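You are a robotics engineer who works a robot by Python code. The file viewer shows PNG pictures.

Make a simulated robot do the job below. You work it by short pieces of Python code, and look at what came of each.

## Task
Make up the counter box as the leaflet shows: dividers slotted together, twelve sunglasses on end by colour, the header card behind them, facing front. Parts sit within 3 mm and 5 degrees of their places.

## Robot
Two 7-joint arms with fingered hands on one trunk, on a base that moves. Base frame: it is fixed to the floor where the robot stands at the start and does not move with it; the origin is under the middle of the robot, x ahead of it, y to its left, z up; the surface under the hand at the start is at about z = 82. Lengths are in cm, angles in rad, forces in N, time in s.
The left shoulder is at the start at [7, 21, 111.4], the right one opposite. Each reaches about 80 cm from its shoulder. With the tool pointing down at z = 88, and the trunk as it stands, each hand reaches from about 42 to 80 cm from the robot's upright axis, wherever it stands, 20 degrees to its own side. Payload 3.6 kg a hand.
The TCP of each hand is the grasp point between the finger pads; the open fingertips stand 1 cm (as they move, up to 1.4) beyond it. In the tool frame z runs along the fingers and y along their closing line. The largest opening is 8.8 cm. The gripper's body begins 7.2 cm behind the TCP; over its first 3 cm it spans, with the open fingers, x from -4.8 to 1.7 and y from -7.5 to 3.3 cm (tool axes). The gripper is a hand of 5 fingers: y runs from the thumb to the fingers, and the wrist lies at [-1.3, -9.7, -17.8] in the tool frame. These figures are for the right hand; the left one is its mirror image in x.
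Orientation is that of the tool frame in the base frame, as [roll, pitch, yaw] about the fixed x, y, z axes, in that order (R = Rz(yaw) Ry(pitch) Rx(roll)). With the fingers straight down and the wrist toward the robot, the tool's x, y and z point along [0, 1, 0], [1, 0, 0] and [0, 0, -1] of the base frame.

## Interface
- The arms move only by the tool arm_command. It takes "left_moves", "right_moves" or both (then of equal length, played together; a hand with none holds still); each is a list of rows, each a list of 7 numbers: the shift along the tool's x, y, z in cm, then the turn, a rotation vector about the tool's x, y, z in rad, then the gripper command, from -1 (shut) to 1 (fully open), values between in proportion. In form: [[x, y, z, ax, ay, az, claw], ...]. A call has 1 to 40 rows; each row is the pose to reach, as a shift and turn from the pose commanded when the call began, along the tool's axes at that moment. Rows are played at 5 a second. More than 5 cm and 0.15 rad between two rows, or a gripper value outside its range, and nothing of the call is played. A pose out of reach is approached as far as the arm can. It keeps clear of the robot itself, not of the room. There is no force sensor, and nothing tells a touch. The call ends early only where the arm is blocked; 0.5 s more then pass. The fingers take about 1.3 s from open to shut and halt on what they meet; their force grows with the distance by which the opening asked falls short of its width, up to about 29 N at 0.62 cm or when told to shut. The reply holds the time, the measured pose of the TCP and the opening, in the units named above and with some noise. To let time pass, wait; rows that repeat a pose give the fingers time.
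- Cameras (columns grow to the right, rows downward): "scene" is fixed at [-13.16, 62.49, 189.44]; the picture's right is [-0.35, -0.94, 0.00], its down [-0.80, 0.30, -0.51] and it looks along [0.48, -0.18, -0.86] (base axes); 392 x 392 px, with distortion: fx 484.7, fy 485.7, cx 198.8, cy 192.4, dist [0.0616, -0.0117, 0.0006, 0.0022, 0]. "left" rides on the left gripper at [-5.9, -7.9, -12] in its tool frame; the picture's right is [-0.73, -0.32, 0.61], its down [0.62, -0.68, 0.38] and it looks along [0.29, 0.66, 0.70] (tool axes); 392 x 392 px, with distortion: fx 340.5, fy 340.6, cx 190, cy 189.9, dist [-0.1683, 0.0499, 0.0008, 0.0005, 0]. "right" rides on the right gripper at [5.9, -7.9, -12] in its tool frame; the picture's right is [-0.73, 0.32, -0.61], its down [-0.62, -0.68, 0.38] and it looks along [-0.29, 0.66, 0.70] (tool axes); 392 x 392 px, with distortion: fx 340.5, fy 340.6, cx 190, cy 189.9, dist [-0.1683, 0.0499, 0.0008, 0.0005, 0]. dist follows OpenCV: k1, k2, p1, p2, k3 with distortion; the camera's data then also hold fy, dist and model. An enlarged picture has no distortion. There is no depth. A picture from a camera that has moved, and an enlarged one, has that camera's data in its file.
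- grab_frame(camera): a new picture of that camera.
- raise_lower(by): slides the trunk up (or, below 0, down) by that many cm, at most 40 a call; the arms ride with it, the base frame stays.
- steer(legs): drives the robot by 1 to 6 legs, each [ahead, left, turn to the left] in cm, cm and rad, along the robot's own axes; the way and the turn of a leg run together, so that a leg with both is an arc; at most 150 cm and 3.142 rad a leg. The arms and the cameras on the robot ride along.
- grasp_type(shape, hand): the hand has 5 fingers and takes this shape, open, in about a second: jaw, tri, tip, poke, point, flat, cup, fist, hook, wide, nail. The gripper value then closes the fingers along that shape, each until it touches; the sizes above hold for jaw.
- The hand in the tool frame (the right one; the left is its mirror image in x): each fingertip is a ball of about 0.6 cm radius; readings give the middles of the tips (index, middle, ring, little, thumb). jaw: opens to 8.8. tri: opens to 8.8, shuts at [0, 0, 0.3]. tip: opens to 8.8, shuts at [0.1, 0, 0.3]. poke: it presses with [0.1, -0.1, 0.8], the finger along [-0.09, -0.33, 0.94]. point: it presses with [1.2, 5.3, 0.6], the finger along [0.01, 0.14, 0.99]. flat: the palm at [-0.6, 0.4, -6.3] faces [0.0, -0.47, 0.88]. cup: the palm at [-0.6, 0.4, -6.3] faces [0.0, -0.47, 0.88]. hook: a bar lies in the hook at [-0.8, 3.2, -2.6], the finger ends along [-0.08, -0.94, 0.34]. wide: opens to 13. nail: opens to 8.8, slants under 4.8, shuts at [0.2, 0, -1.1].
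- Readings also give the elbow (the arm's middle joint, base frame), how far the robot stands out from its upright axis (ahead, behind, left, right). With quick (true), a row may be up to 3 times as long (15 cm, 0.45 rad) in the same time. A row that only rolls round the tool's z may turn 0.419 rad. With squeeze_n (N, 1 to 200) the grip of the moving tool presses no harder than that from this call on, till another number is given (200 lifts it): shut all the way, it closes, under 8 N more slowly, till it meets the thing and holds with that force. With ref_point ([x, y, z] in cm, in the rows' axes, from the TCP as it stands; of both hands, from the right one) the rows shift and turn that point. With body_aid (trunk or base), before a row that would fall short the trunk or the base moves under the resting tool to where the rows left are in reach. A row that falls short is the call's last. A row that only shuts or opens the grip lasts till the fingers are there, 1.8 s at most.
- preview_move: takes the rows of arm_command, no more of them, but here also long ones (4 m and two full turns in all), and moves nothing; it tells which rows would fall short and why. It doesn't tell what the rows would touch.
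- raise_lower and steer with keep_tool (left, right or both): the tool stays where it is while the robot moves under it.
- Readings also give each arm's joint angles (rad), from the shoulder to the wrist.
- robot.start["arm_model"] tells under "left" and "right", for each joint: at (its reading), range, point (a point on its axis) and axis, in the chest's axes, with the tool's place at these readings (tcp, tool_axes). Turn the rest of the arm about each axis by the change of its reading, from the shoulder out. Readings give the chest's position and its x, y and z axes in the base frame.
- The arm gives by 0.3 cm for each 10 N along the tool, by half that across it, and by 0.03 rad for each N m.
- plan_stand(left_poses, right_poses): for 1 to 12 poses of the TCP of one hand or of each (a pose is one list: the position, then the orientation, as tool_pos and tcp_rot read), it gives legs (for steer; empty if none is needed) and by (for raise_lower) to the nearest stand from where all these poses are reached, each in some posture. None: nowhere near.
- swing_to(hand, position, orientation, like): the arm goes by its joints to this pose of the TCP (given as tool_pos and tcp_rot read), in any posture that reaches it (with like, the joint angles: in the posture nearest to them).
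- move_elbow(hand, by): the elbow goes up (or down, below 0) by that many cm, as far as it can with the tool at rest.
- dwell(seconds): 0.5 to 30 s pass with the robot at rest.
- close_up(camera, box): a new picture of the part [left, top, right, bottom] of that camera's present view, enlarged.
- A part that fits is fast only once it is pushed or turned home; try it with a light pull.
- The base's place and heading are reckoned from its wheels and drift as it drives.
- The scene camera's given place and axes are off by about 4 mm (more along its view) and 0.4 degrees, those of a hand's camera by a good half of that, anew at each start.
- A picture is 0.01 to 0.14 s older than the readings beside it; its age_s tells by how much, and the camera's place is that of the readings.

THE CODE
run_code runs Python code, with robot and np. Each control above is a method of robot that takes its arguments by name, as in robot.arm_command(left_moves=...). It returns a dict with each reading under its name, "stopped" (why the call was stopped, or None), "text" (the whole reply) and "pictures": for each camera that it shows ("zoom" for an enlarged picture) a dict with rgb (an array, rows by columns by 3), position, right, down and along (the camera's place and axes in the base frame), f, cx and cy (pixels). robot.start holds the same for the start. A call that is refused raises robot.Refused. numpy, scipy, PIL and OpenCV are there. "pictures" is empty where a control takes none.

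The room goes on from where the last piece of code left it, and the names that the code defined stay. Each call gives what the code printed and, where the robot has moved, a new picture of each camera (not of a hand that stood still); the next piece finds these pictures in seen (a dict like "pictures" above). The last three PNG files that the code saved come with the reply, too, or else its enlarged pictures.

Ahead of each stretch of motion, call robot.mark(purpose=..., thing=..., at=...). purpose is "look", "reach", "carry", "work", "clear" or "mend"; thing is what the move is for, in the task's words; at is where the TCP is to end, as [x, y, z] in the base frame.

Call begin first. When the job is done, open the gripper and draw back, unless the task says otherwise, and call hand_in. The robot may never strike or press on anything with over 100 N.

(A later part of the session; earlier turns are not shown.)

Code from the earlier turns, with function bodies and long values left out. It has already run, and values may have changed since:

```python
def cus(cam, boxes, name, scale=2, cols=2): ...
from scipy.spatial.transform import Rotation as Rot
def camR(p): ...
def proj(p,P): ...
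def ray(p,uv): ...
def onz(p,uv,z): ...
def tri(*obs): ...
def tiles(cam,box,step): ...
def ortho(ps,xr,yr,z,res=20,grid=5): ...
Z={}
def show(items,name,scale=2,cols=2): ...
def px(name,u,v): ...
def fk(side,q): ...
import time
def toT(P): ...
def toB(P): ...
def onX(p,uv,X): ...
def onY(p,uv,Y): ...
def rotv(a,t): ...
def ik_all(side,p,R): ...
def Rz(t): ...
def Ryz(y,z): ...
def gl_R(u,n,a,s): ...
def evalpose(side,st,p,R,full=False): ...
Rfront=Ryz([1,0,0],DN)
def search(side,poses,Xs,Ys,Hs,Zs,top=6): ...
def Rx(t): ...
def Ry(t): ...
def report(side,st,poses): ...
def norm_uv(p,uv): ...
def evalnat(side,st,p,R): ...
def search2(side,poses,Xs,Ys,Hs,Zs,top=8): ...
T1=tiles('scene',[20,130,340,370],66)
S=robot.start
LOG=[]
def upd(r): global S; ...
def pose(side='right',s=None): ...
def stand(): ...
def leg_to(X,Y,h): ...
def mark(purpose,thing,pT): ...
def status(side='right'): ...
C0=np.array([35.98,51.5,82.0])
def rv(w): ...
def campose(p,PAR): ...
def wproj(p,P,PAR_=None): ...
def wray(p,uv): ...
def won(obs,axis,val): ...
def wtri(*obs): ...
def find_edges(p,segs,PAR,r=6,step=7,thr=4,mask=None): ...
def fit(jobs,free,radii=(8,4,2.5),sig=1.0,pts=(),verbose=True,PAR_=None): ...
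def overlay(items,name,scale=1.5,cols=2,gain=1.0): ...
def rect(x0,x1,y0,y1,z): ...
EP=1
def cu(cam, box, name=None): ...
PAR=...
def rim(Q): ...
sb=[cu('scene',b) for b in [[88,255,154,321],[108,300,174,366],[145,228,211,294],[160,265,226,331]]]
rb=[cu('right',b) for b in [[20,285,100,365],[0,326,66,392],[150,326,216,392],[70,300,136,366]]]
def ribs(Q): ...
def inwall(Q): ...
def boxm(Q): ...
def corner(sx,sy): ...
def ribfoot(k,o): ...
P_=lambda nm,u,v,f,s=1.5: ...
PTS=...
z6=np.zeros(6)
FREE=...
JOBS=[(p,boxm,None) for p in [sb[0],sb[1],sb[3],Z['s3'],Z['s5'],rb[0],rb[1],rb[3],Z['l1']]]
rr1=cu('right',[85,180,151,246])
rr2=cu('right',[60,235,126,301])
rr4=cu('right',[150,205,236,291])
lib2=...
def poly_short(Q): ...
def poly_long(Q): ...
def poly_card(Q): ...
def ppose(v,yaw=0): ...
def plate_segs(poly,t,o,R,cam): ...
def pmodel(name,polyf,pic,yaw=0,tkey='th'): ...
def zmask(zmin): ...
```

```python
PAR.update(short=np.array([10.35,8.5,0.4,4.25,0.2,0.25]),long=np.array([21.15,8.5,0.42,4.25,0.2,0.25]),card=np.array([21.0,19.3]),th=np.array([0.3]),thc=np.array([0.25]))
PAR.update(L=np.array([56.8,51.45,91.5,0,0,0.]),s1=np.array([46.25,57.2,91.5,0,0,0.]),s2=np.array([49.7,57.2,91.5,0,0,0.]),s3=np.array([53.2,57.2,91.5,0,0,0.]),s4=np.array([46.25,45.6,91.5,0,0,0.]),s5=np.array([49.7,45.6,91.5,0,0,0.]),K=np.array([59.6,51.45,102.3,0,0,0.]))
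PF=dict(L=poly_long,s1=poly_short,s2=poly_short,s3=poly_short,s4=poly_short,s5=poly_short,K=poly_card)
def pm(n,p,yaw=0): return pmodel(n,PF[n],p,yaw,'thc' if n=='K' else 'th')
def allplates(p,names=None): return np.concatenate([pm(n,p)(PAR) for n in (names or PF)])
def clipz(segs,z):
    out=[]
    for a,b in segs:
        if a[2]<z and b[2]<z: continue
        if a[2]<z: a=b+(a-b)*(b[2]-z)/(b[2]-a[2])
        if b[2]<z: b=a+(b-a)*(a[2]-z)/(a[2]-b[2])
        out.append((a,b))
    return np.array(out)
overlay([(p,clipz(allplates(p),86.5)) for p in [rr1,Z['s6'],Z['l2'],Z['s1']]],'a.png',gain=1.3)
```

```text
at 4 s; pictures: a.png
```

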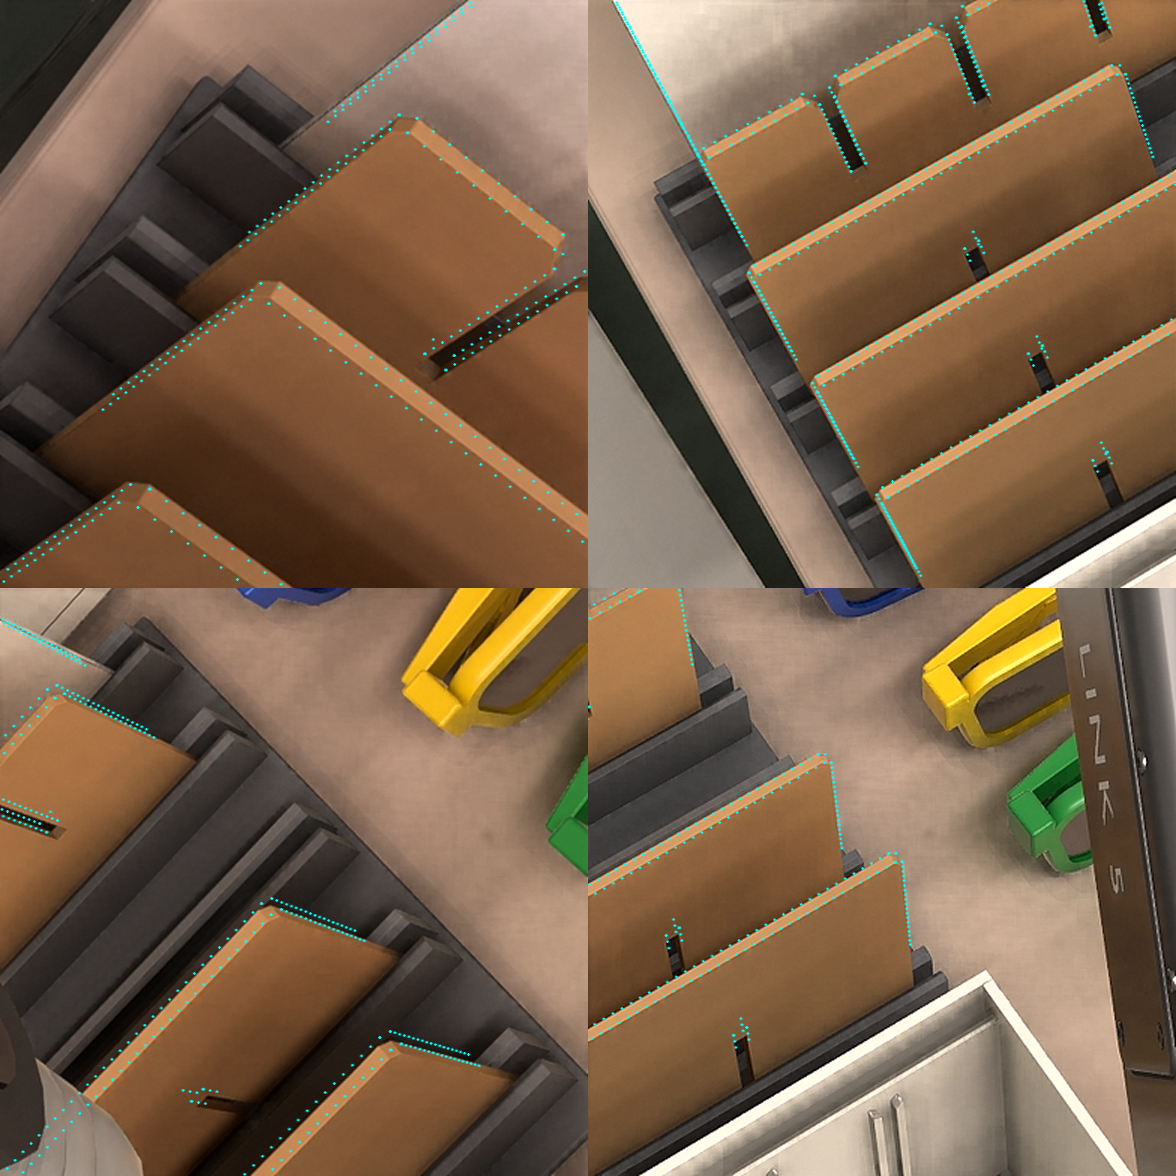

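```python
YAW={n:0 for n in PF}
def rects_now(skip=()):
    out=[]
    for n in PF:
        if n in skip or n not in ACTIVE: continue
        o,R=ppose(PAR[n],YAW[n]); po=PF[n](PAR); out.append((o,R,po[:,0].max()+0.1,po[:,1].min(),0.2))
    a,b,z,w=PAR['box']
    if 'box' not in skip:
        for sg in (-1,1):
            out.append((np.array([C0[0]+sg*(a-w)/2,C0[1],z]),np.eye(3),b/2,-10.3,0.2))
            out.append((np.array([C0[0],C0[1]+sg*(b-w)/2,z]),Rz(np.pi/2),a/2,-10.3,0.2))
    return out
def hidden(cam,P,rects,eps=0.45):
    h=np.zeros(len(P),bool)
    for o,R,hl,zl,zt in rects:
        c=R.T@(cam-o); q=(P-o)@R; den=q[:,0]-c[0]
        t=-c[0]/np.where(abs(den)<1e-9,1e-9,den); x=c+t[:,None]*(q-c)
        h|=(t>0)&(t<1)&(abs(q[:,0])>eps)&(abs(x[:,1])<hl)&(x[:,2]>zl)&(x[:,2]<zt)
    return h
def omask(skip=(),zmin=0):
    rs=rects_now(skip)
    return lambda p,P,uv,i:(P[:,2]>zmin)&~hidden(campose(p,PAR)[0],P,rs)
ACTIVE=set(PF)
for n in ['L','s1','s2','s3','s4','s5']: PAR[n][2]=91.3; PAR[n][0]-=0.03
PAR['short'][3]=4.7
rack_pics=[rr1,rr2,rr4,Z['s6'],Z['s1'],Z['s2'],Z['l1'],Z['l2'],Z['l4'],Z['l5'],Z['r5']]+[p for p in T1 if (np.abs(wproj(p,[[60,61,102],[50,51,91]])-196).max(1)<150).any()]
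PJ=[(p,pm(n,p),omask((n,),86)) for p in rack_pics for n in PF]
PJ=[j for j in PJ if len(find_edges(j[0],j[1](PAR),PAR,mask=j[2]))>8]; print(len(PJ))
FREE_PL={n:(PAR[n].copy(),[.5,.5,.5,.003,.05,.01]) for n in PF}
FREE_PL.update(short=(PAR['short'].copy(),[.2,1e-3,.05,.3,.05,1e-3]),long=(PAR['long'].copy(),[.2,1e-3,.05,.3,.05,.05]),card=(PAR['card'].copy(),[.3,1e-3]),th=(np.array([.3]),[.02]),thc=(np.array([.25]),[.05]))
t0=time.time()
_=fit(PJ,FREE_PL,radii=(9,5),sig=2); print(time.time()-t0)
overlay([(p,clipz(allplates(p),86.5)) for p in [rr1,Z['s6'],Z['l2'],Z['l4']]],'a.png',gain=1.3)
```

```text
44
  L [56.5689, 51.4824, 91.8201, -0.0021, -0.0117, -0.0026] +- [0.016, 0.005, 0.028, 0.002, 0.006, 0.001]
  s1 [46.1068, 57.2831, 91.7758, -0.0005, 0.0049, -0.0004] +- [0.046, 0.018, 0.106, 0.003, 0.008, 0.002]
  s2 [49.5977, 57.2792, 91.7931, -0.0002, 0.0008, -0.0003] +- [0.031, 0.012, 0.061, 0.002, 0.008, 0.002]
  s3 [53.0006, 57.2957, 91.9545, -0.0011, -0.0134, 0.0003] +- [0.036, 0.012, 0.062, 0.002, 0.01, 0.002]
  s4 [46.0635, 45.6858, 91.8333, -0.0001, -0.0141, -0.0016] +- [0.025, 0.015, 0.065, 0.003, 0.007, 0.002]
  s5 [49.4449, 45.6788, 92.0581, 0.0003, -0.035, -0.0001] +- [0.043, 0.018, 0.096, 0.003, 0.01, 0.003]
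  K [59.3458, 51.5389, 102.4789, -0.0049, -0.0368, -0.003] +- [0.024, 0.008, 0.029, 0.001, 0.003, 0.001]
  short [10.3651, 8.5, 0.3896, 4.5892, 0.2078, 0.25] +- [0.012, 0.001, 0.02, 0.084, 0.028, 0.001]
  long [21.1493, 8.5, 0.3861, 4.3367, 0.2023, 0.2988] +- [0.015, 0.001, 0.008, 0.063, 0.038, 0.024]
  card [21.0187, 19.3] +- [0.012, 0.001]
  th [0.2984] +- [0.004]
  thc [0.2584] +- [0.013]
  n/med res [(124, 0.31), (51, 0.18), (110, 0.1), (36, 0.17), (122, 0.28), (88, 0.28), (195, 0.45), (31, 0.49), (62, 0.23), (100, 0.32), (80, 0.09), (97, 0.09), (110, 0.12), (32, 0.12), (10, 0.17), (76, 0.16), (62, 0.21), (105, 0.17), (17, 0.25), (87, 0.31), (26, 0.28), (41, 1.68), (41, 0.11), (76, 0.33), (19, 0.68), (35, 3.71), (101, 0.63), (135, 0.8), (48, 1.6), (69, 2.0), (12, 0.48), (21, 1.55), (14, 0.66), (51, 0.22), (115, 0.48), (54, 0.33), (25, 0.24), (107, 0.19), (172, 0.25), (12, 0.14), (59, 0.18), (76, 0.09), (25, 0.16), (49, 0.27)]
25.88484239578247
at 4 s; pictures: a.png
```

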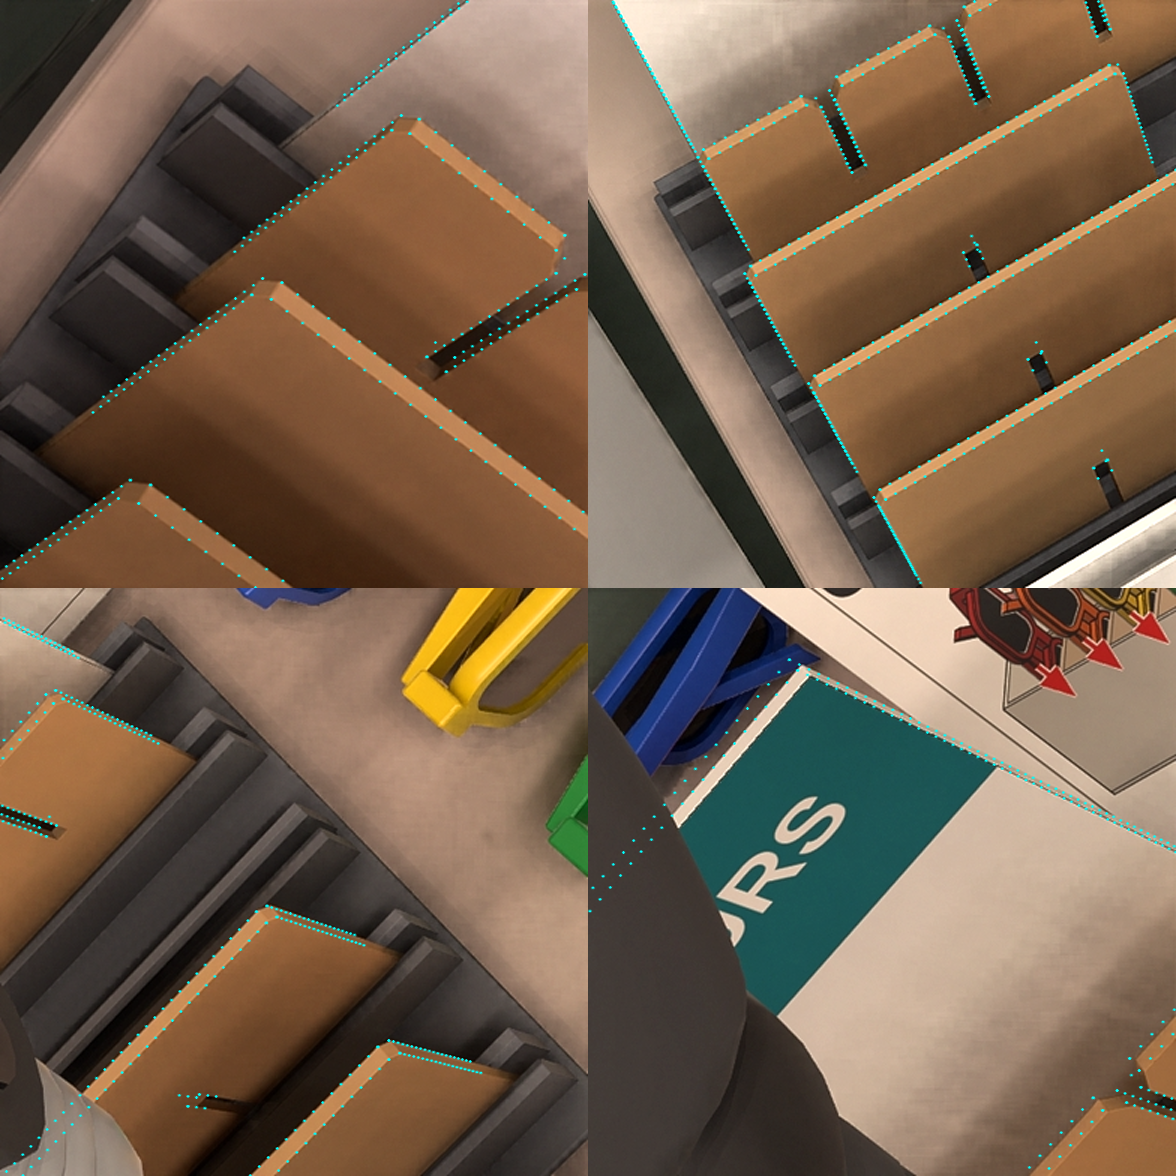

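```python
lib3=r'''
from scipy.spatial.transform import Slerp
from scipy.interpolate import PchipInterpolator
CMD={}
def o2w(p,R=None):
    d=PAR['d%d'%EP]; Rd=rv([0,0,d[3]]); q=Rd@(np.array(p,float)-C0)+C0+d[:3]
    return q if R is None else (q,Rd@R)
def w2o(p,R=None):
    d=PAR['d%d'%EP]; Rd=rv([0,0,d[3]]); q=Rd.T@(np.array(p,float)-C0-d[:3])+C0
    return q if R is None else (q,Rd.T@R)
def wpose(side='right'): return o2w(*pose(side))
def cmdpose(side='right'):
    if side not in CMD: CMD[side]=(*pose(side),min(1,S[side+'_width']/4.4-1))
    return (*o2w(*CMD[side][:2]),CMD[side][2])
def g_of(w): return float(np.clip(w/4.4-1,-1,1))
def plan(side,wps,v=4.0,w=0.13,rnd=0.35,ease=True,nmin=1):
    """wps: list of (pos, R or None, grip or None) in the world frame -> list of (p,R,g) rows along a rounded path"""
    p0,R0,g0=cmdpose(side); Ps=[p0];Rs=[R0];Gs=[g0]
    for p,R,g in wps:
        Ps.append(Ps[-1] if p is None else np.array(p,float)); Rs.append(Rs[-1] if R is None else R); Gs.append(Gs[-1] if g is None else g)
    vs=np.broadcast_to(v,len(wps))
    dur=[max(np.linalg.norm(Ps[i+1]-Ps[i])/vs[i],Rot.from_matrix(Rs[i].T@Rs[i+1]).magnitude()/w,abs(Gs[i+1]-Gs[i])/0.3,1e-3) for i in range(len(wps))]
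    ts=np.concatenate([[0],np.cumsum(dur)]); T=ts[-1]; dt=T/800; tt=np.linspace(0,T,801)
    sl=Slerp(ts,Rot.from_matrix(np.array(Rs))); q=sl(np.clip(tt,0,T)).as_quat()
    for i in range(1,len(q)):
        if q[i]@q[i-1]<0: q[i]=-q[i]
    X=np.hstack([np.stack([np.interp(tt,ts,np.array(Ps)[:,k]) for k in range(3)],1),q,np.interp(tt,ts,Gs)[:,None]])
    k=int(min(2*rnd*2,T*0.8)/dt) if ease else 0
    if k>1:
        Xp=np.vstack([np.repeat(X[:1],k,0),X,np.repeat(X[-1:],k,0)]); c=np.vstack([np.zeros((1,8)),np.cumsum(Xp,0)]); X=(c[k:]-c[:-k])/k
    n=max(nmin,int(np.ceil((len(X)-1)*dt-1e-6))); ii=np.round(np.linspace(0,len(X)-1,n+1)).astype(int)[1:]
    return [(X[i,:3],Rot.from_quat(X[i,3:7]).as_matrix(),float(np.clip(X[i,7],-1,1))) for i in ii]
def torows(side,path):
    p0,R0,_=cmdpose(side)
    return [[*map(float,R0.T@(p-p0)),*map(float,Rot.from_matrix(R0.T@R).as_rotvec()),g] for p,R,g in path]
def preview(side,path):
    t=robot.preview_move(**{side+'_moves':torows(side,path)})['text']; return t.split('\n'+side+' fingertips')[0]
def run(side,path,check=True,**kw):
    assert len(path)<=40,len(path)
    if check:
        t=preview(side,path)
        if 'every row is in reach' not in t: print('NOT RUN:',t); raise RuntimeError('reach')
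    r=upd(robot.arm_command(**{side+'_moves':torows(side,path)},**kw))
    p,R,g=path[-1]; CMD[side]=(*w2o(p,R),g)
    pm_,Rm=wpose(side); e=pm_-p; er=Rot.from_matrix(Rm@R.T).as_rotvec()
    print('t %.1f rows %d at %s err %s rot %s w %.2f q %s'%(r['clock'],len(path),np.round(pm_,2).tolist(),np.round(e,2).tolist(),np.round(er,3).tolist(),r[side+'_width'],np.round(r[side+'_joint angles'],2).tolist()))
    if r.get('stopped') or np.linalg.norm(e)>0.6:
        print(r['text'][:600]); CMD[side]=(*pose(side),g); raise RuntimeError('stopped')
    return r
def go(side,wps,v=4.0,w=0.13,rnd=0.35,nmin=1,**kw): return run(side,plan(side,wps,v,w,rnd,nmin=nmin),**kw)
def grip(side,g,**kw):
    p,R,_=cmdpose(side); return run(side,[(p,R,g)],check=False,**kw)
def around(cam,P,size=66):
    p=FULL(cam); uv=wproj(p,P)[0]; u=np.clip(uv[0]-size/2,0,392-size); v=np.clip(uv[1]-size/2,0,392-size)
    return cu(cam,[u,v,u+size,v+size])
_FULL={}
def FULL(cam):
    k=(cam,len(LOG))
    if k not in _FULL:
        p=list(robot.grab_frame(camera=cam)['pictures'].values())[0]; p.update(cam=cam,ep=EP,view='%s%d'%(cam[0],len(LOG))); _FULL[k]=p
    return _FULL[k]
'''
open('lib3.py','w').write(lib3); exec(lib3)
mark('reach','long divider',[56.6,53.3,90.5])
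upd(robot.raise_lower(by=21,keep_tool='right')); status()
upd(robot.grasp_type(shape='tri',hand='right')); status(); print(S['right_fingertips'])
```

```text
t 7.4 right T [ 39.16  63.18 113.39] y [1.0, -0.003, -0.002] z [-0.002, -0.001, -1.0] w 8.76 q [ 2.    0.15 -2.03  1.93  1.18 -1.21  1.91] E [ 27.  36. 144.] stand [ -8.18  58.76   0.01 132.35]
t 8.3 right T [ 39.2   63.15 113.4 ] y [1.0, -0.003, -0.002] z [-0.002, -0.001, -1.0] w 8.63 q [ 2.    0.15 -2.03  1.93  1.18 -1.21  1.91] E [ 27.  35. 144.] stand [ -8.18  58.76   0.01 132.33]
[[0.68, 4.83, 0.23], [-0.73, 5.08, 0.27], [-2.08, -0.63, -4.35], [-3.07, -0.79, -4.71], [0.06, -5.03, 0.09]]
at 8 s; pictures: scene, left
```

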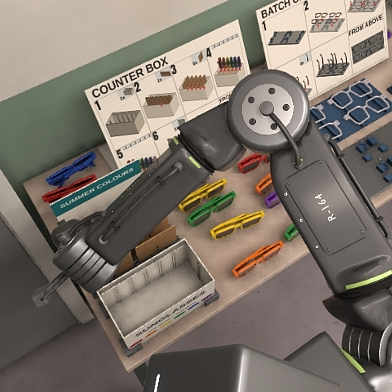

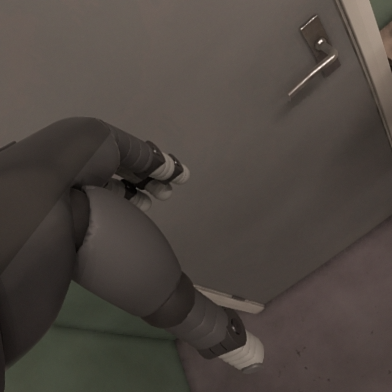

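```python
T3=tiles('scene',[160,150,320,290],66)
for p in T3: p['view']='s'
mark('reach','long divider',[56.6,53.3,90.5])
go('right',[([55.5,53.3,104.5],Rfront,g_of(1.6))])
print(S['right_fingertips'])
a1=around('right',[56.6,59,91.5],100); a2=around('right',[56.6,53.3,104.5],200); a3=around('scene',[55,53.3,108],66); a4=around('right',[50,52,91.5],100)
overlay([(a1,clipz(allplates(a1),86.5)),(a2,[]),(a3,[]),(a4,clipz(allplates(a4),86.5))],'a.png',gain=1.3)
```

```text
t 11.0 rows 7 at [55.61, 53.45, 104.72] err [0.11, 0.15, 0.22] rot [-0.003, 0.002, 0.001] w 1.54 q [1.73, 0.29, -2.14, 1.43, 1.08, -0.87, 1.46]
[[0.66, 1.39, 0.21], [-0.69, 1.37, 0.31], [-2.08, -0.57, -4.57], [-3.02, -0.73, -5.23], [0.0, -1.35, 0.29]]
at 11 s; pictures: scene, right, a.png
```

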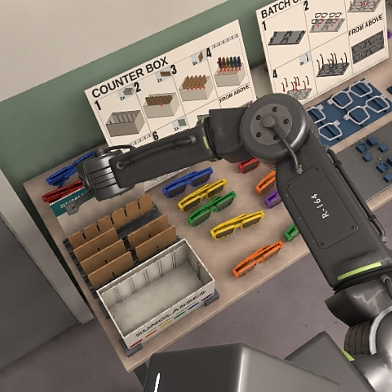

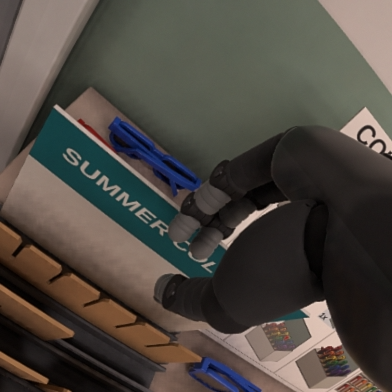

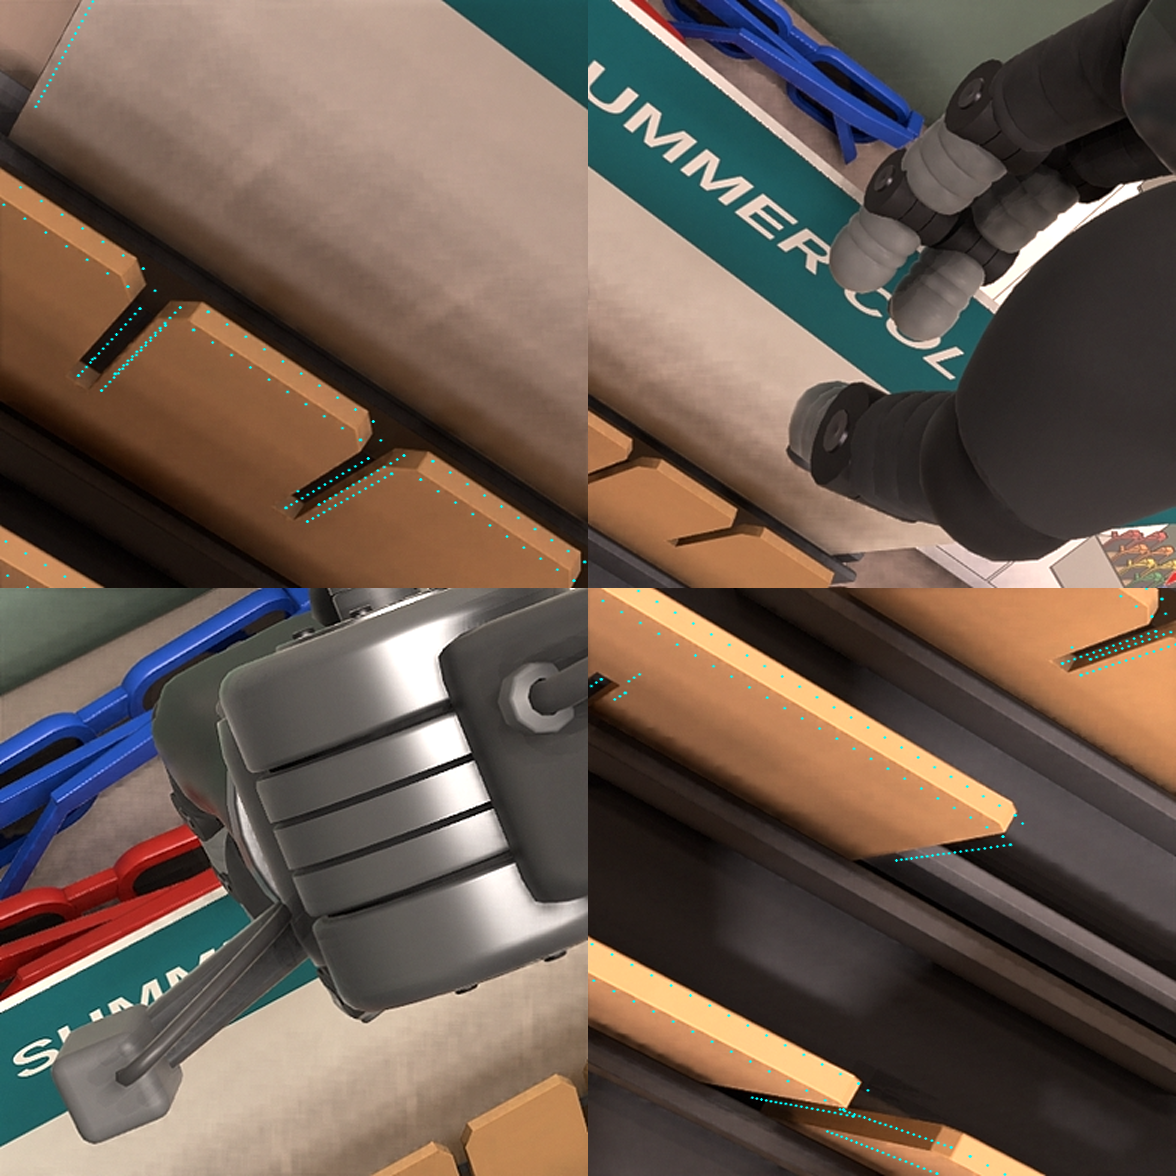

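```python
def tool_ray(obs,side='right'):
    o,d=wray(*obs); p,R=wpose(side); return R.T@(o-p),R.T@d
def on_toolx(obs,x,side='right'):
    o,d=tool_ray(obs,side); return o+d*(x-o[0])/d[0]
for nm,uv,x in [('tip',(865,258),0.66),('DIP',(885,180),1.3),('PIP',(972,95),1.5),('PIP back',(985,60),1.3),('mid tip',(925,305),-0.69),('thumb IP',(835,432),0.9)]:
    print(nm,on_toolx(px('a.png',*uv),x))
fr=FULL('right'); 
def tool_ray_full(p,uv,side='right'):
    o,d=ray(p,uv); tp=np.array(S[side+'_tool_pos']); R=Rot.from_euler('xyz',S[side+'_tcp_rot']).as_matrix(); return R.T@(o-tp),R.T@d
for uv in [(275,138),(290,128),(310,126),(335,135)]:
    o,d=tool_ray_full(fr,uv); print(uv,[np.round(o+d*(x-o[0])/d[0],2).tolist() for x in (1.0,1.5)])
a5=around('right',[59.4,61,102],80); a6=around('right',[56.6,44,91.5],80)
new=[(p,pm(n,p),omask((n,),86)) for p in [a1,a4,a5,a6] for n in PF]
new=[j for j in new if len(find_edges(j[0],j[1](PAR),PAR,r=12,mask=j[2]))>8]
PAR['v'+a1['view']]=np.zeros(6); PAR['vr1']=np.zeros(6)
VP=(z6,[.04,.04,.04,.0015,.0015,.0015])
FREE['v'+a1['view']]=VP; FREE['vr1']=VP
for n in ['L','s1','s2','s3','s4','s5']: PAR[n][2]-=0.2; PAR[n][0]+=0.07
t0=time.time()
_=fit(new,{'v'+a1['view']:(z6,[.3,.3,.3,.005,.005,.005])},radii=(16,8),sig=2)
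_=fit(PJ+new+JOBS,{**FREE,**FREE_PL},radii=(6,3),sig=2); print(time.time()-t0)
overlay([(p,clipz(allplates(p),86.5)) for p in [a1,a4,Z['l2'],Z['l4']]],'a.png',gain=1.3)
```

```text
tip [ 0.66  0.71 -0.47]
DIP [ 1.3   1.44 -1.37]
PIP [ 1.5   1.95 -3.41]
PIP back [ 1.3   3.28 -2.97]
mid tip [-0.69  0.76 -0.41]
thumb IP [ 0.9  -2.93 -2.28]
(275, 138) [[1.0, 2.94, -5.8], [1.5, 1.82, -6.44]]
(290, 128) [[1.0, 2.98, -6.52], [1.5, 1.86, -7.09]]
(310, 126) [[1.0, 2.23, -7.5], [1.5, 1.19, -7.96]]
(335, 135) [[1.0, 0.84, -8.52], [1.5, -0.06, -8.88]]
  vr4 [0.2688, -0.0401, -0.1701, -0.0016, 0.0096, -0.0029] +- [0.032, 0.025, 0.009, 0.001, 0.001, 0.0]
  n/med res [(167, 0.24), (14, 0.84), (29, 0.94), (67, 0.64), (98, 3.27), (22, 3.16), (95, 0.24), (162, 0.59), (28, 1.48)]
  m_scene [0.3466, -0.1429, 0.2737, -0.0002, -0.0042, -0.002] +- [0.11, 0.172, 0.237, 0.001, 0.001, 0.001]
  m_left [-0.0398, -0.0255, -0.0977, -0.0018, -0.0008, 0.0017] +- [0.182, 0.192, 0.212, 0.003, 0.002, 0.003]
  m_right [-0.1195, 0.0732, 0.3241, 0.0015, -0.0036, 0.001] +- [0.181, 0.192, 0.207, 0.002, 0.002, 0.002]
  d0 [0.1826, 0.0171, 0.0, 0.0091] +- [0.258, 0.212, 0.001, 0.004]
  d1 [0.6268, -0.1268, -0.0, -0.0004] +- [0.241, 0.212, 0.001, 0.003]
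  box [11.7796, 21.8606, 92.2417, 0.2898] +- [0.031, 0.055, 0.128, 0.003]
  rib [40.5619, 3.5937, 0.4163, 0.2227, 82.3009, 89.9] +- [0.016, 0.009, 0.009, 0.007, 0.5, 0.001]
  iw [40.8428, 0.1072, 91.4986] +- [0.018, 0.005, 0.132]
  vr4 [-0.0085, -0.0048, -0.0422, -0.0006, 0.0004, -0.0003] +- [0.037, 0.037, 0.033, 0.001, 0.001, 0.001]
  vr1 [0.0087, 0.0048, 0.0341, 0.0011, -0.0003, 0.0005] +- [0.037, 0.037, 0.033, 0.001, 0.001, 0.001]
  L [56.5911, 51.4919, 91.5414, -0.0001, -0.0004, -0.0004] +- [0.052, 0.01, 0.13, 0.001, 0.003, 0.001]
  s1 [46.0913, 57.291, 91.5782, -0.0003, -0.0005, -0.0004] +- [0.053, 0.024, 0.163, 0.003, 0.008, 0.002]
  s2 [49.5986, 57.2861, 91.5545, 0.0002, 0.0007, 0.0003] +- [0.034, 0.019, 0.128, 0.002, 0.004, 0.002]
  s3 [53.0961, 57.2848, 91.5454, 0.0002, 0.0004, -0.0001] +- [0.043, 0.019, 0.129, 0.002, 0.004, 0.002]
  s4 [46.1073, 45.7019, 91.5351, -0.0001, -0.0011, -0.0001] +- [0.034, 0.02, 0.14, 0.003, 0.009, 0.002]
  s5 [49.605, 45.6986, 91.5323, 0.0, 0.0, 0.0007] +- [0.036, 0.021, 0.131, 0.003, 0.004, 0.002]
  K [59.4277, 51.5015, 102.1265, -0.0013, -0.0324, -0.0007] +- [0.062, 0.013, 0.126, 0.001, 0.003, 0.001]
  short [10.3611, 8.5, 0.3849, 4.6227, 0.2103, 0.25] +- [0.027, 0.001, 0.021, 0.069, 0.03, 0.001]
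  long [21.1435, 8.5, 0.3821, 4.2884, 0.2025, 0.3233] +- [0.054, 0.001, 0.007, 0.054, 0.04, 0.015]
  card [21.0297, 19.3] +- [0.054, 0.001]
  th [0.301] +- [0.003]
  thc [0.264] +- [0.006]
  n/med res [(124, 0.25), (52, 0.19), (111, 0.08), (36, 0.34), (119, 0.17), (82, 0.14), (194, 0.11), (33, 0.06), (62, 0.08), (98, 0.16), (78, 0.1), (95, 0.1), (105, 0.09), (31, 0.19), (11, 0.09), (74, 0.1), (58, 0.11), (103, 0.12), (18, 0.07), (87, 0.22), (27, 0.15), (43, 0.19), (41, 0.07), (68, 0.08), (17, 0.56), (38, 0.1), (103, 0.17), (135, 0.11), (48, 0.16), (68, 0.12), (12, 0.08), (17, 1.04), (14, 0.2), (55, 0.14), (114, 0.25), (56, 0.2), (28, 0.18), (108, 0.12), (172, 0.14), (12, 0.09), (61, 0.08), (73, 0.08), (26, 0.08), (50, 0.12), (168, 0.09), (14, 0.11), (30, 0.1), (67, 0.08), (97, 0.08), (31, 0.08), (96, 0.1), (157, 0.15), (27, 0.47), (372, 0.14), (144, 0.27), (160, 0.32), (389, 0.15), (302, 0.14), (318, 0.11), (148, 0.09), (371, 0.13), (248, 0.07)]
42.89026498794556
at 11 s; pictures: a.png
```

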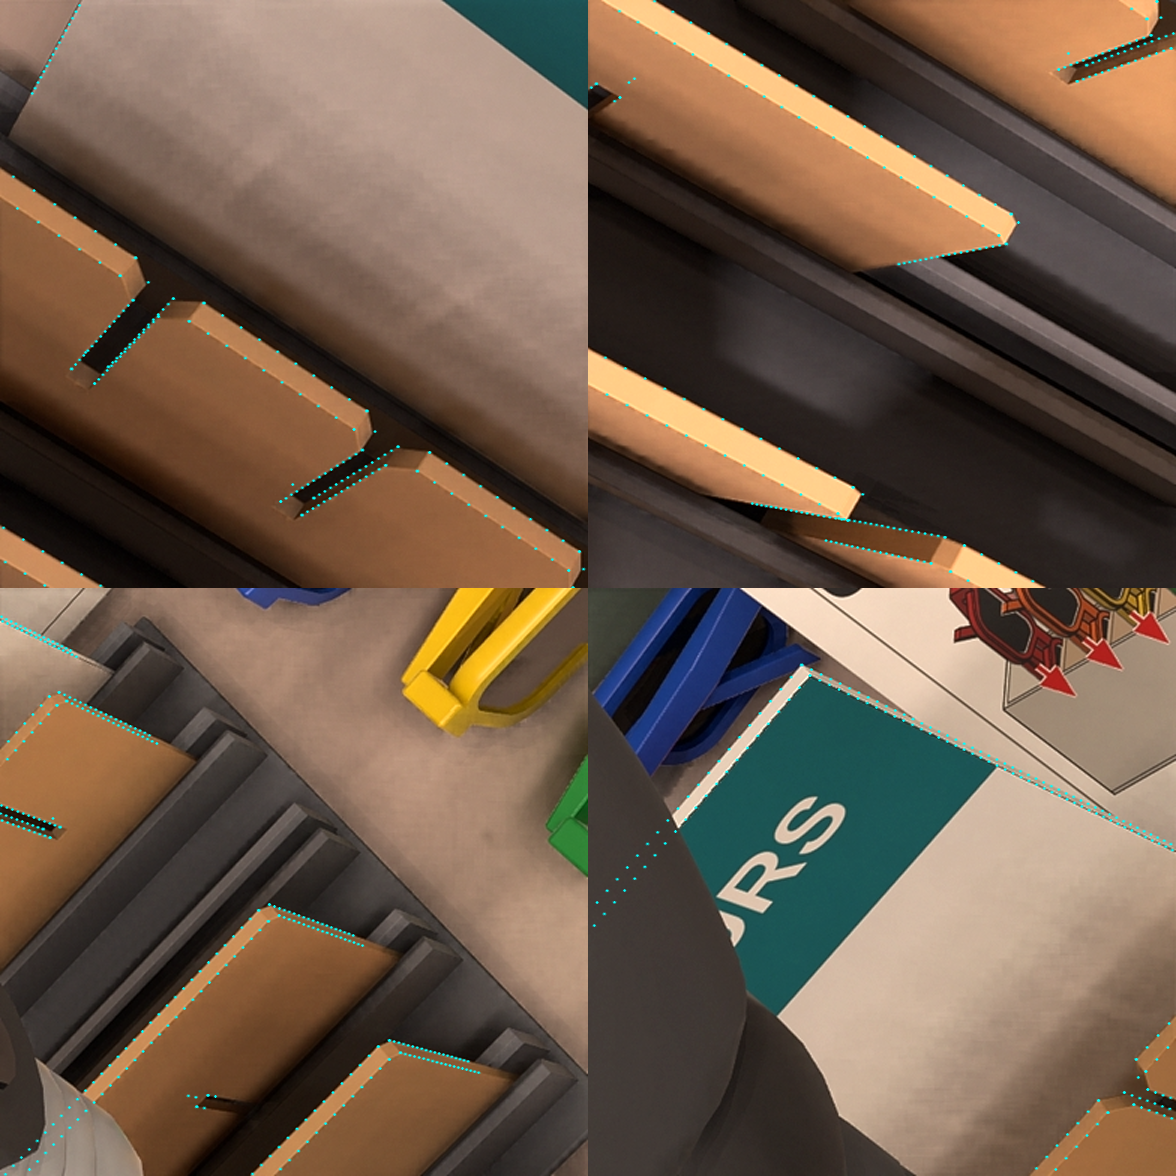

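```python
CAL=JOBS+PJ+new
CMD['right']=(*pose('right'),g_of(1.6))
Rl=Ry(np.radians(-4))@Rfront
go('right',[([55.7,49.7,97],Rl,g_of(1.3)),([56.45,49.7,92.9],Rl,None)],v=[3,2])
print(S['right_fingertips'])
a1=around('right',[56.6,50,92.5],110); a2=FULL('right'); a3=around('scene',[58,50,97],50); a4=around('right',[56.6,55,91.5],100)
p,R=wpose(); tips=np.array(S['right_fingertips'])@R.T+p
def balls(pic,cs,r=0.6):
    o,_=campose(pic,PAR); s=[]
    for c in cs:
        d=c-o; d/=np.linalg.norm(d); e1=np.cross(d,[0.3,0.5,1]); e1/=np.linalg.norm(e1); e2=np.cross(d,e1)
        t=np.linspace(0,2*np.pi,13); q=c+r*(np.cos(t)[:,None]*e1+np.sin(t)[:,None]*e2); s+=list(zip(q[:-1],q[1:]))
    return np.array(s)
overlay([(q,np.concatenate([clipz(allplates(q,['L','K']),86.5),balls(q,tips[[0,1,4]])])) for q in [a1,a2,a3,a4]],'a.png',gain=1.3)
```

```text
t 12.7 rows 7 at [56.32, 49.66, 92.72] err [-0.13, -0.04, -0.18] rot [0.002, 0.002, -0.003] w 1.37 q [1.42, 0.3, -2.13, 1.24, 0.7, -0.73, 1.61]
[[0.68, 1.3, 0.27], [-0.82, 1.22, 0.35], [-2.08, -0.57, -4.57], [-3.02, -0.73, -5.23], [0.0, -1.35, 0.29]]
at 13 s; pictures: scene, right, a.png
```

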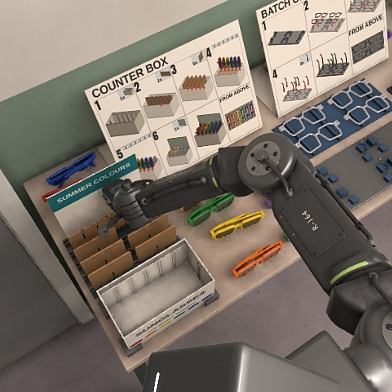

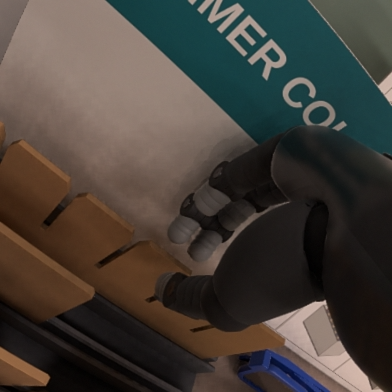

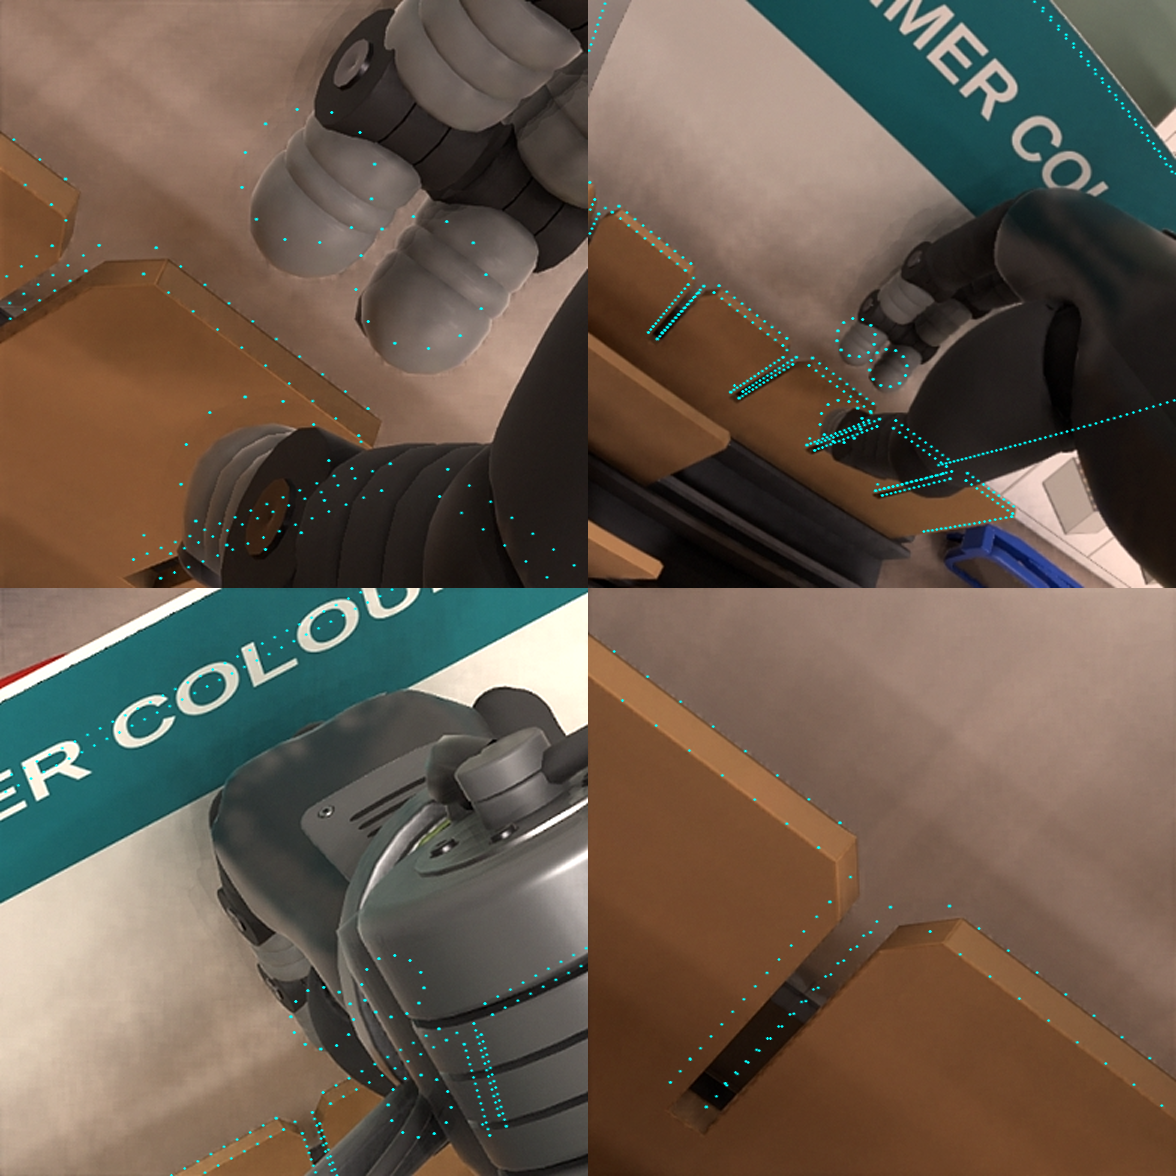

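```python
k1=around('scene',[60.5,60,101],66); k2=around('scene',[60.5,43,101],66); k3=around('right',[60.3,62,92],100); k4=cu('right',[200,110,330,240])
PAR['K0']=PAR['K'].copy()
PAR['K']=np.array([60.7,51.5,102.13,0,0.03,0])
PJ_old=PJ; 
_=fit([(p,pm('K',p),omask(('K',),86)) for p in [k1,k2]],{'K':(PAR['K'].copy(),[.5,.1,.02,.003,.05,.02])},radii=(12,6,3),sig=2)
overlay([(q,clipz(allplates(q,['L','K']),86.5)) for q in [k1,k2,k3,k4]],'b.png',gain=1.2)
for mr in [PAR['m_right'].copy(),np.zeros(6)]:
    Q=dict(PAR); Q['m_right']=mr; print((wproj(a1,tips[[0,1,4]],Q)+.5)*1.5-.5)
```

```text
K [60.9287, 51.5092, 102.1287, -0.0022, 0.022, -0.0009] +- [0.017, 0.016, 0.02, 0.002, 0.012, 0.002]
  n/med res [(97, 0.17), (60, 0.15)]
[[307.93 175.13]
 [420.43 281.59]
 [254.74 471.82]]
[[289.64 176.83]
 [400.14 281.1 ]
 [236.13 467.29]]
at 13 s; pictures: b.png
```

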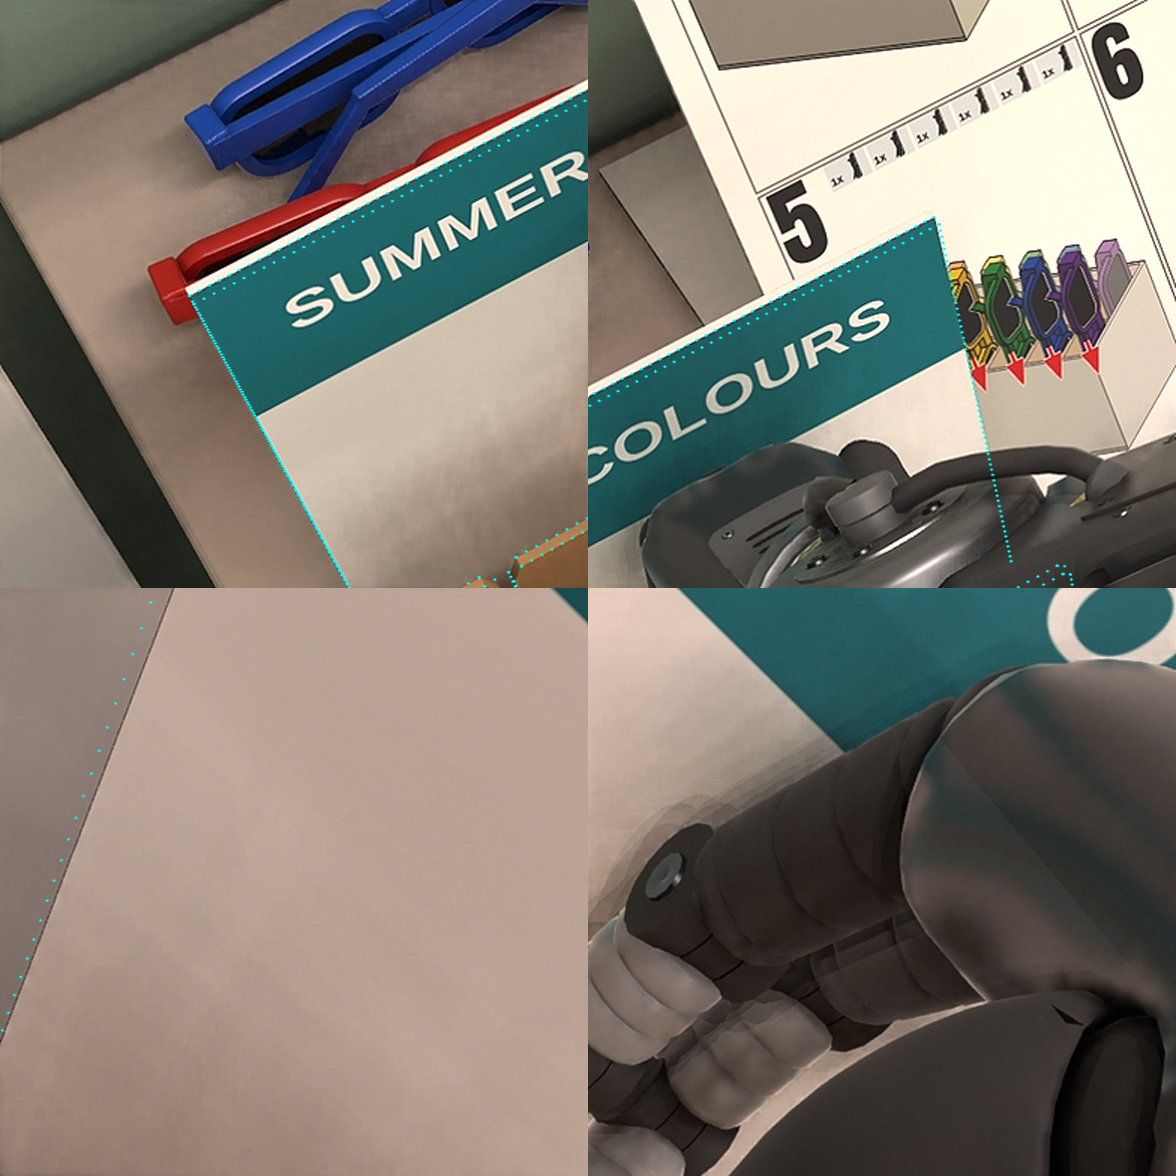

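```python
p,R=wpose()
for nm,ob in [('PIP',(px('a.png',236,916),px('b.png',665,877))),('DIP',(px('a.png',284,993),px('a.png',352,62)))]:
    P,e=wtri(*ob); print(nm,P,e,'tool',R.T@(P-p))
for uv in [(225,775),(270,740),(310,722),(385,692),(510,688)]:
    o,d=tool_ray(px('a.png',*uv)); print(uv,[np.round(o+d*(z-o[2])/d[2],2).tolist() for z in (-6.5,-7.5,-8.5)])
```

```text
PIP [58.69 51.   95.55] [0.074, 0.074] tool [ 1.35  2.56 -2.66]
DIP [57.86 50.88 93.73] [0.046, 0.046] tool [ 1.23  1.6  -0.9 ]
(225, 775) [[0.68, 3.29, -6.5], [0.82, 2.73, -7.5], [0.96, 2.18, -8.5]]
(270, 740) [[-0.37, 3.5, -6.5], [-0.22, 2.94, -7.5], [-0.07, 2.39, -8.5]]
(310, 722) [[-1.18, 3.44, -6.5], [-1.02, 2.89, -7.5], [-0.86, 2.33, -8.5]]
(385, 692) [[-2.66, 3.27, -6.5], [-2.49, 2.72, -7.5], [-2.31, 2.16, -8.5]]
(510, 688) [[-4.67, 2.11, -6.5], [-4.47, 1.57, -7.5], [-4.27, 1.03, -8.5]]
at 13 s; pictures: none, as the robot has not moved
```

```python
CAL+= [(q,pm('L',q),omask(('L',),86)) for q in [a1,a4]]
V5='v'+a1['view']; PAR[V5]=np.zeros(6)
_=fit(CAL[-2:],{V5:(z6,[.2,.2,.2,.003,.003,.003])},radii=(10,5,3),sig=2)
go('right',[([56.72,49.7,90.65],Rfront,None)],v=1.5)
grip('right',-1,squeeze_n=12)
print(S['right_fingertips'])
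a1=around('right',[56.6,50,91],130); a4=around('right',[56.6,55,89.5],130)
overlay([(q,clipz(allplates(q,['L']),85)) for q in [a1,a4]],'a.png',gain=1.3)
```

```text
vr5 [-0.1563, 0.1559, 0.2699, 0.0007, 0.0007, -0.0007] +- [0.044, 0.039, 0.033, 0.002, 0.003, 0.002]
  n/med res [(90, 0.52), (195, 0.45)]
t 13.7 rows 3 at [56.56, 49.79, 90.47] err [-0.16, 0.09, -0.18] rot [0.001, -0.007, -0.001] w 1.34 q [1.38, 0.26, -2.14, 1.11, 0.83, -0.67, 1.49]
t 14.9 rows 1 at [56.7, 49.71, 90.41] err [-0.02, 0.01, -0.24] rot [0.002, -0.004, -0.003] w 0.00 q [1.38, 0.26, -2.14, 1.11, 0.84, -0.67, 1.48]
[[0.68, 0.5, 0.17], [-0.84, 0.46, 0.3], [-2.17, -0.57, -4.88], [-2.94, -0.77, -5.39], [-0.09, -0.56, 0.17]]
at 15 s; pictures: scene, right, a.png
```

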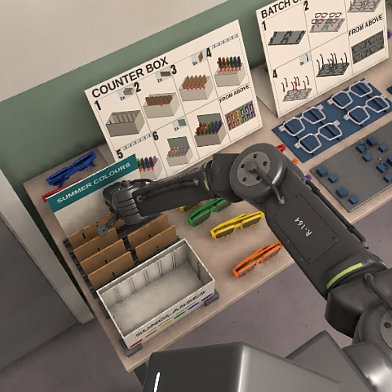

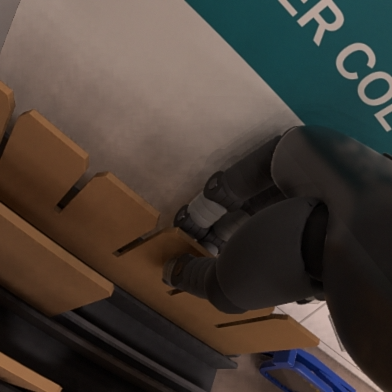

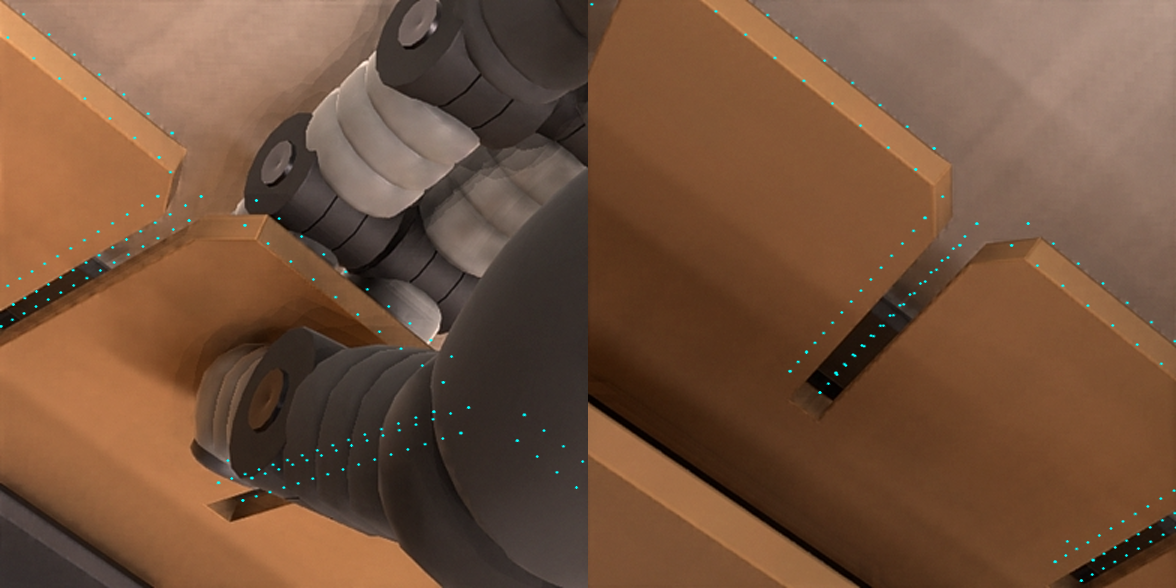

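```python
CAL_L=[(q,pm('L',q),omask(('L',),86)) for q in [a1,a4]]
p0,R0=wpose()
mark('carry','long divider',[35.5,49.7,90.2])
go('right',[([56.72,49.7,94],Rfront,None),([56.3,49.7,101],None,None),([53,49.7,102.8],None,None),([39,49.7,102.8],None,None),([35.6,49.7,101.6],None,None)],v=[2,3,3,4,3])
# held plate pose guess
PAR['L0']=PAR['L'].copy()
def carry_guess(name,p0,R0,yaw1=None):
    o,R=ppose(PAR[name],YAW[name]); p1,R1=wpose(); o=p1+R1@R0.T@(o-p0); R=R1@R0.T@R
    if yaw1 is not None: YAW[name]=yaw1
    return np.concatenate([o,Rot.from_matrix(R@Rz(-YAW[name])).as_rotvec()])
PAR['Lh']=carry_guess('L',p0,R0); PF['Lh']=poly_long; YAW['Lh']=0; PAR['long'][1]=9.0
ACTIVE=set(PF)-{'L'}
b1=around('scene',[35.5,60,95],66); b2=around('scene',[35.5,43,94],66); b3=around('right',[35.5,59,94],130); b4=around('right',[35.5,42.5,94],130)
overlay([(q,np.concatenate([allplates(q,['Lh']),boxm(PAR)])) for q in [b1,b2,b3,b4]],'a.png',gain=1.1)
```

```text
t 17.9 rows 12 at [35.42, 49.56, 101.42] err [-0.18, -0.14, -0.18] rot [0.002, -0.006, -0.003] w 0.00 q [1.68, 0.58, -2.18, 2.26, 0.6, -1.28, 1.99]
at 18 s; pictures: scene, right, a.png
```

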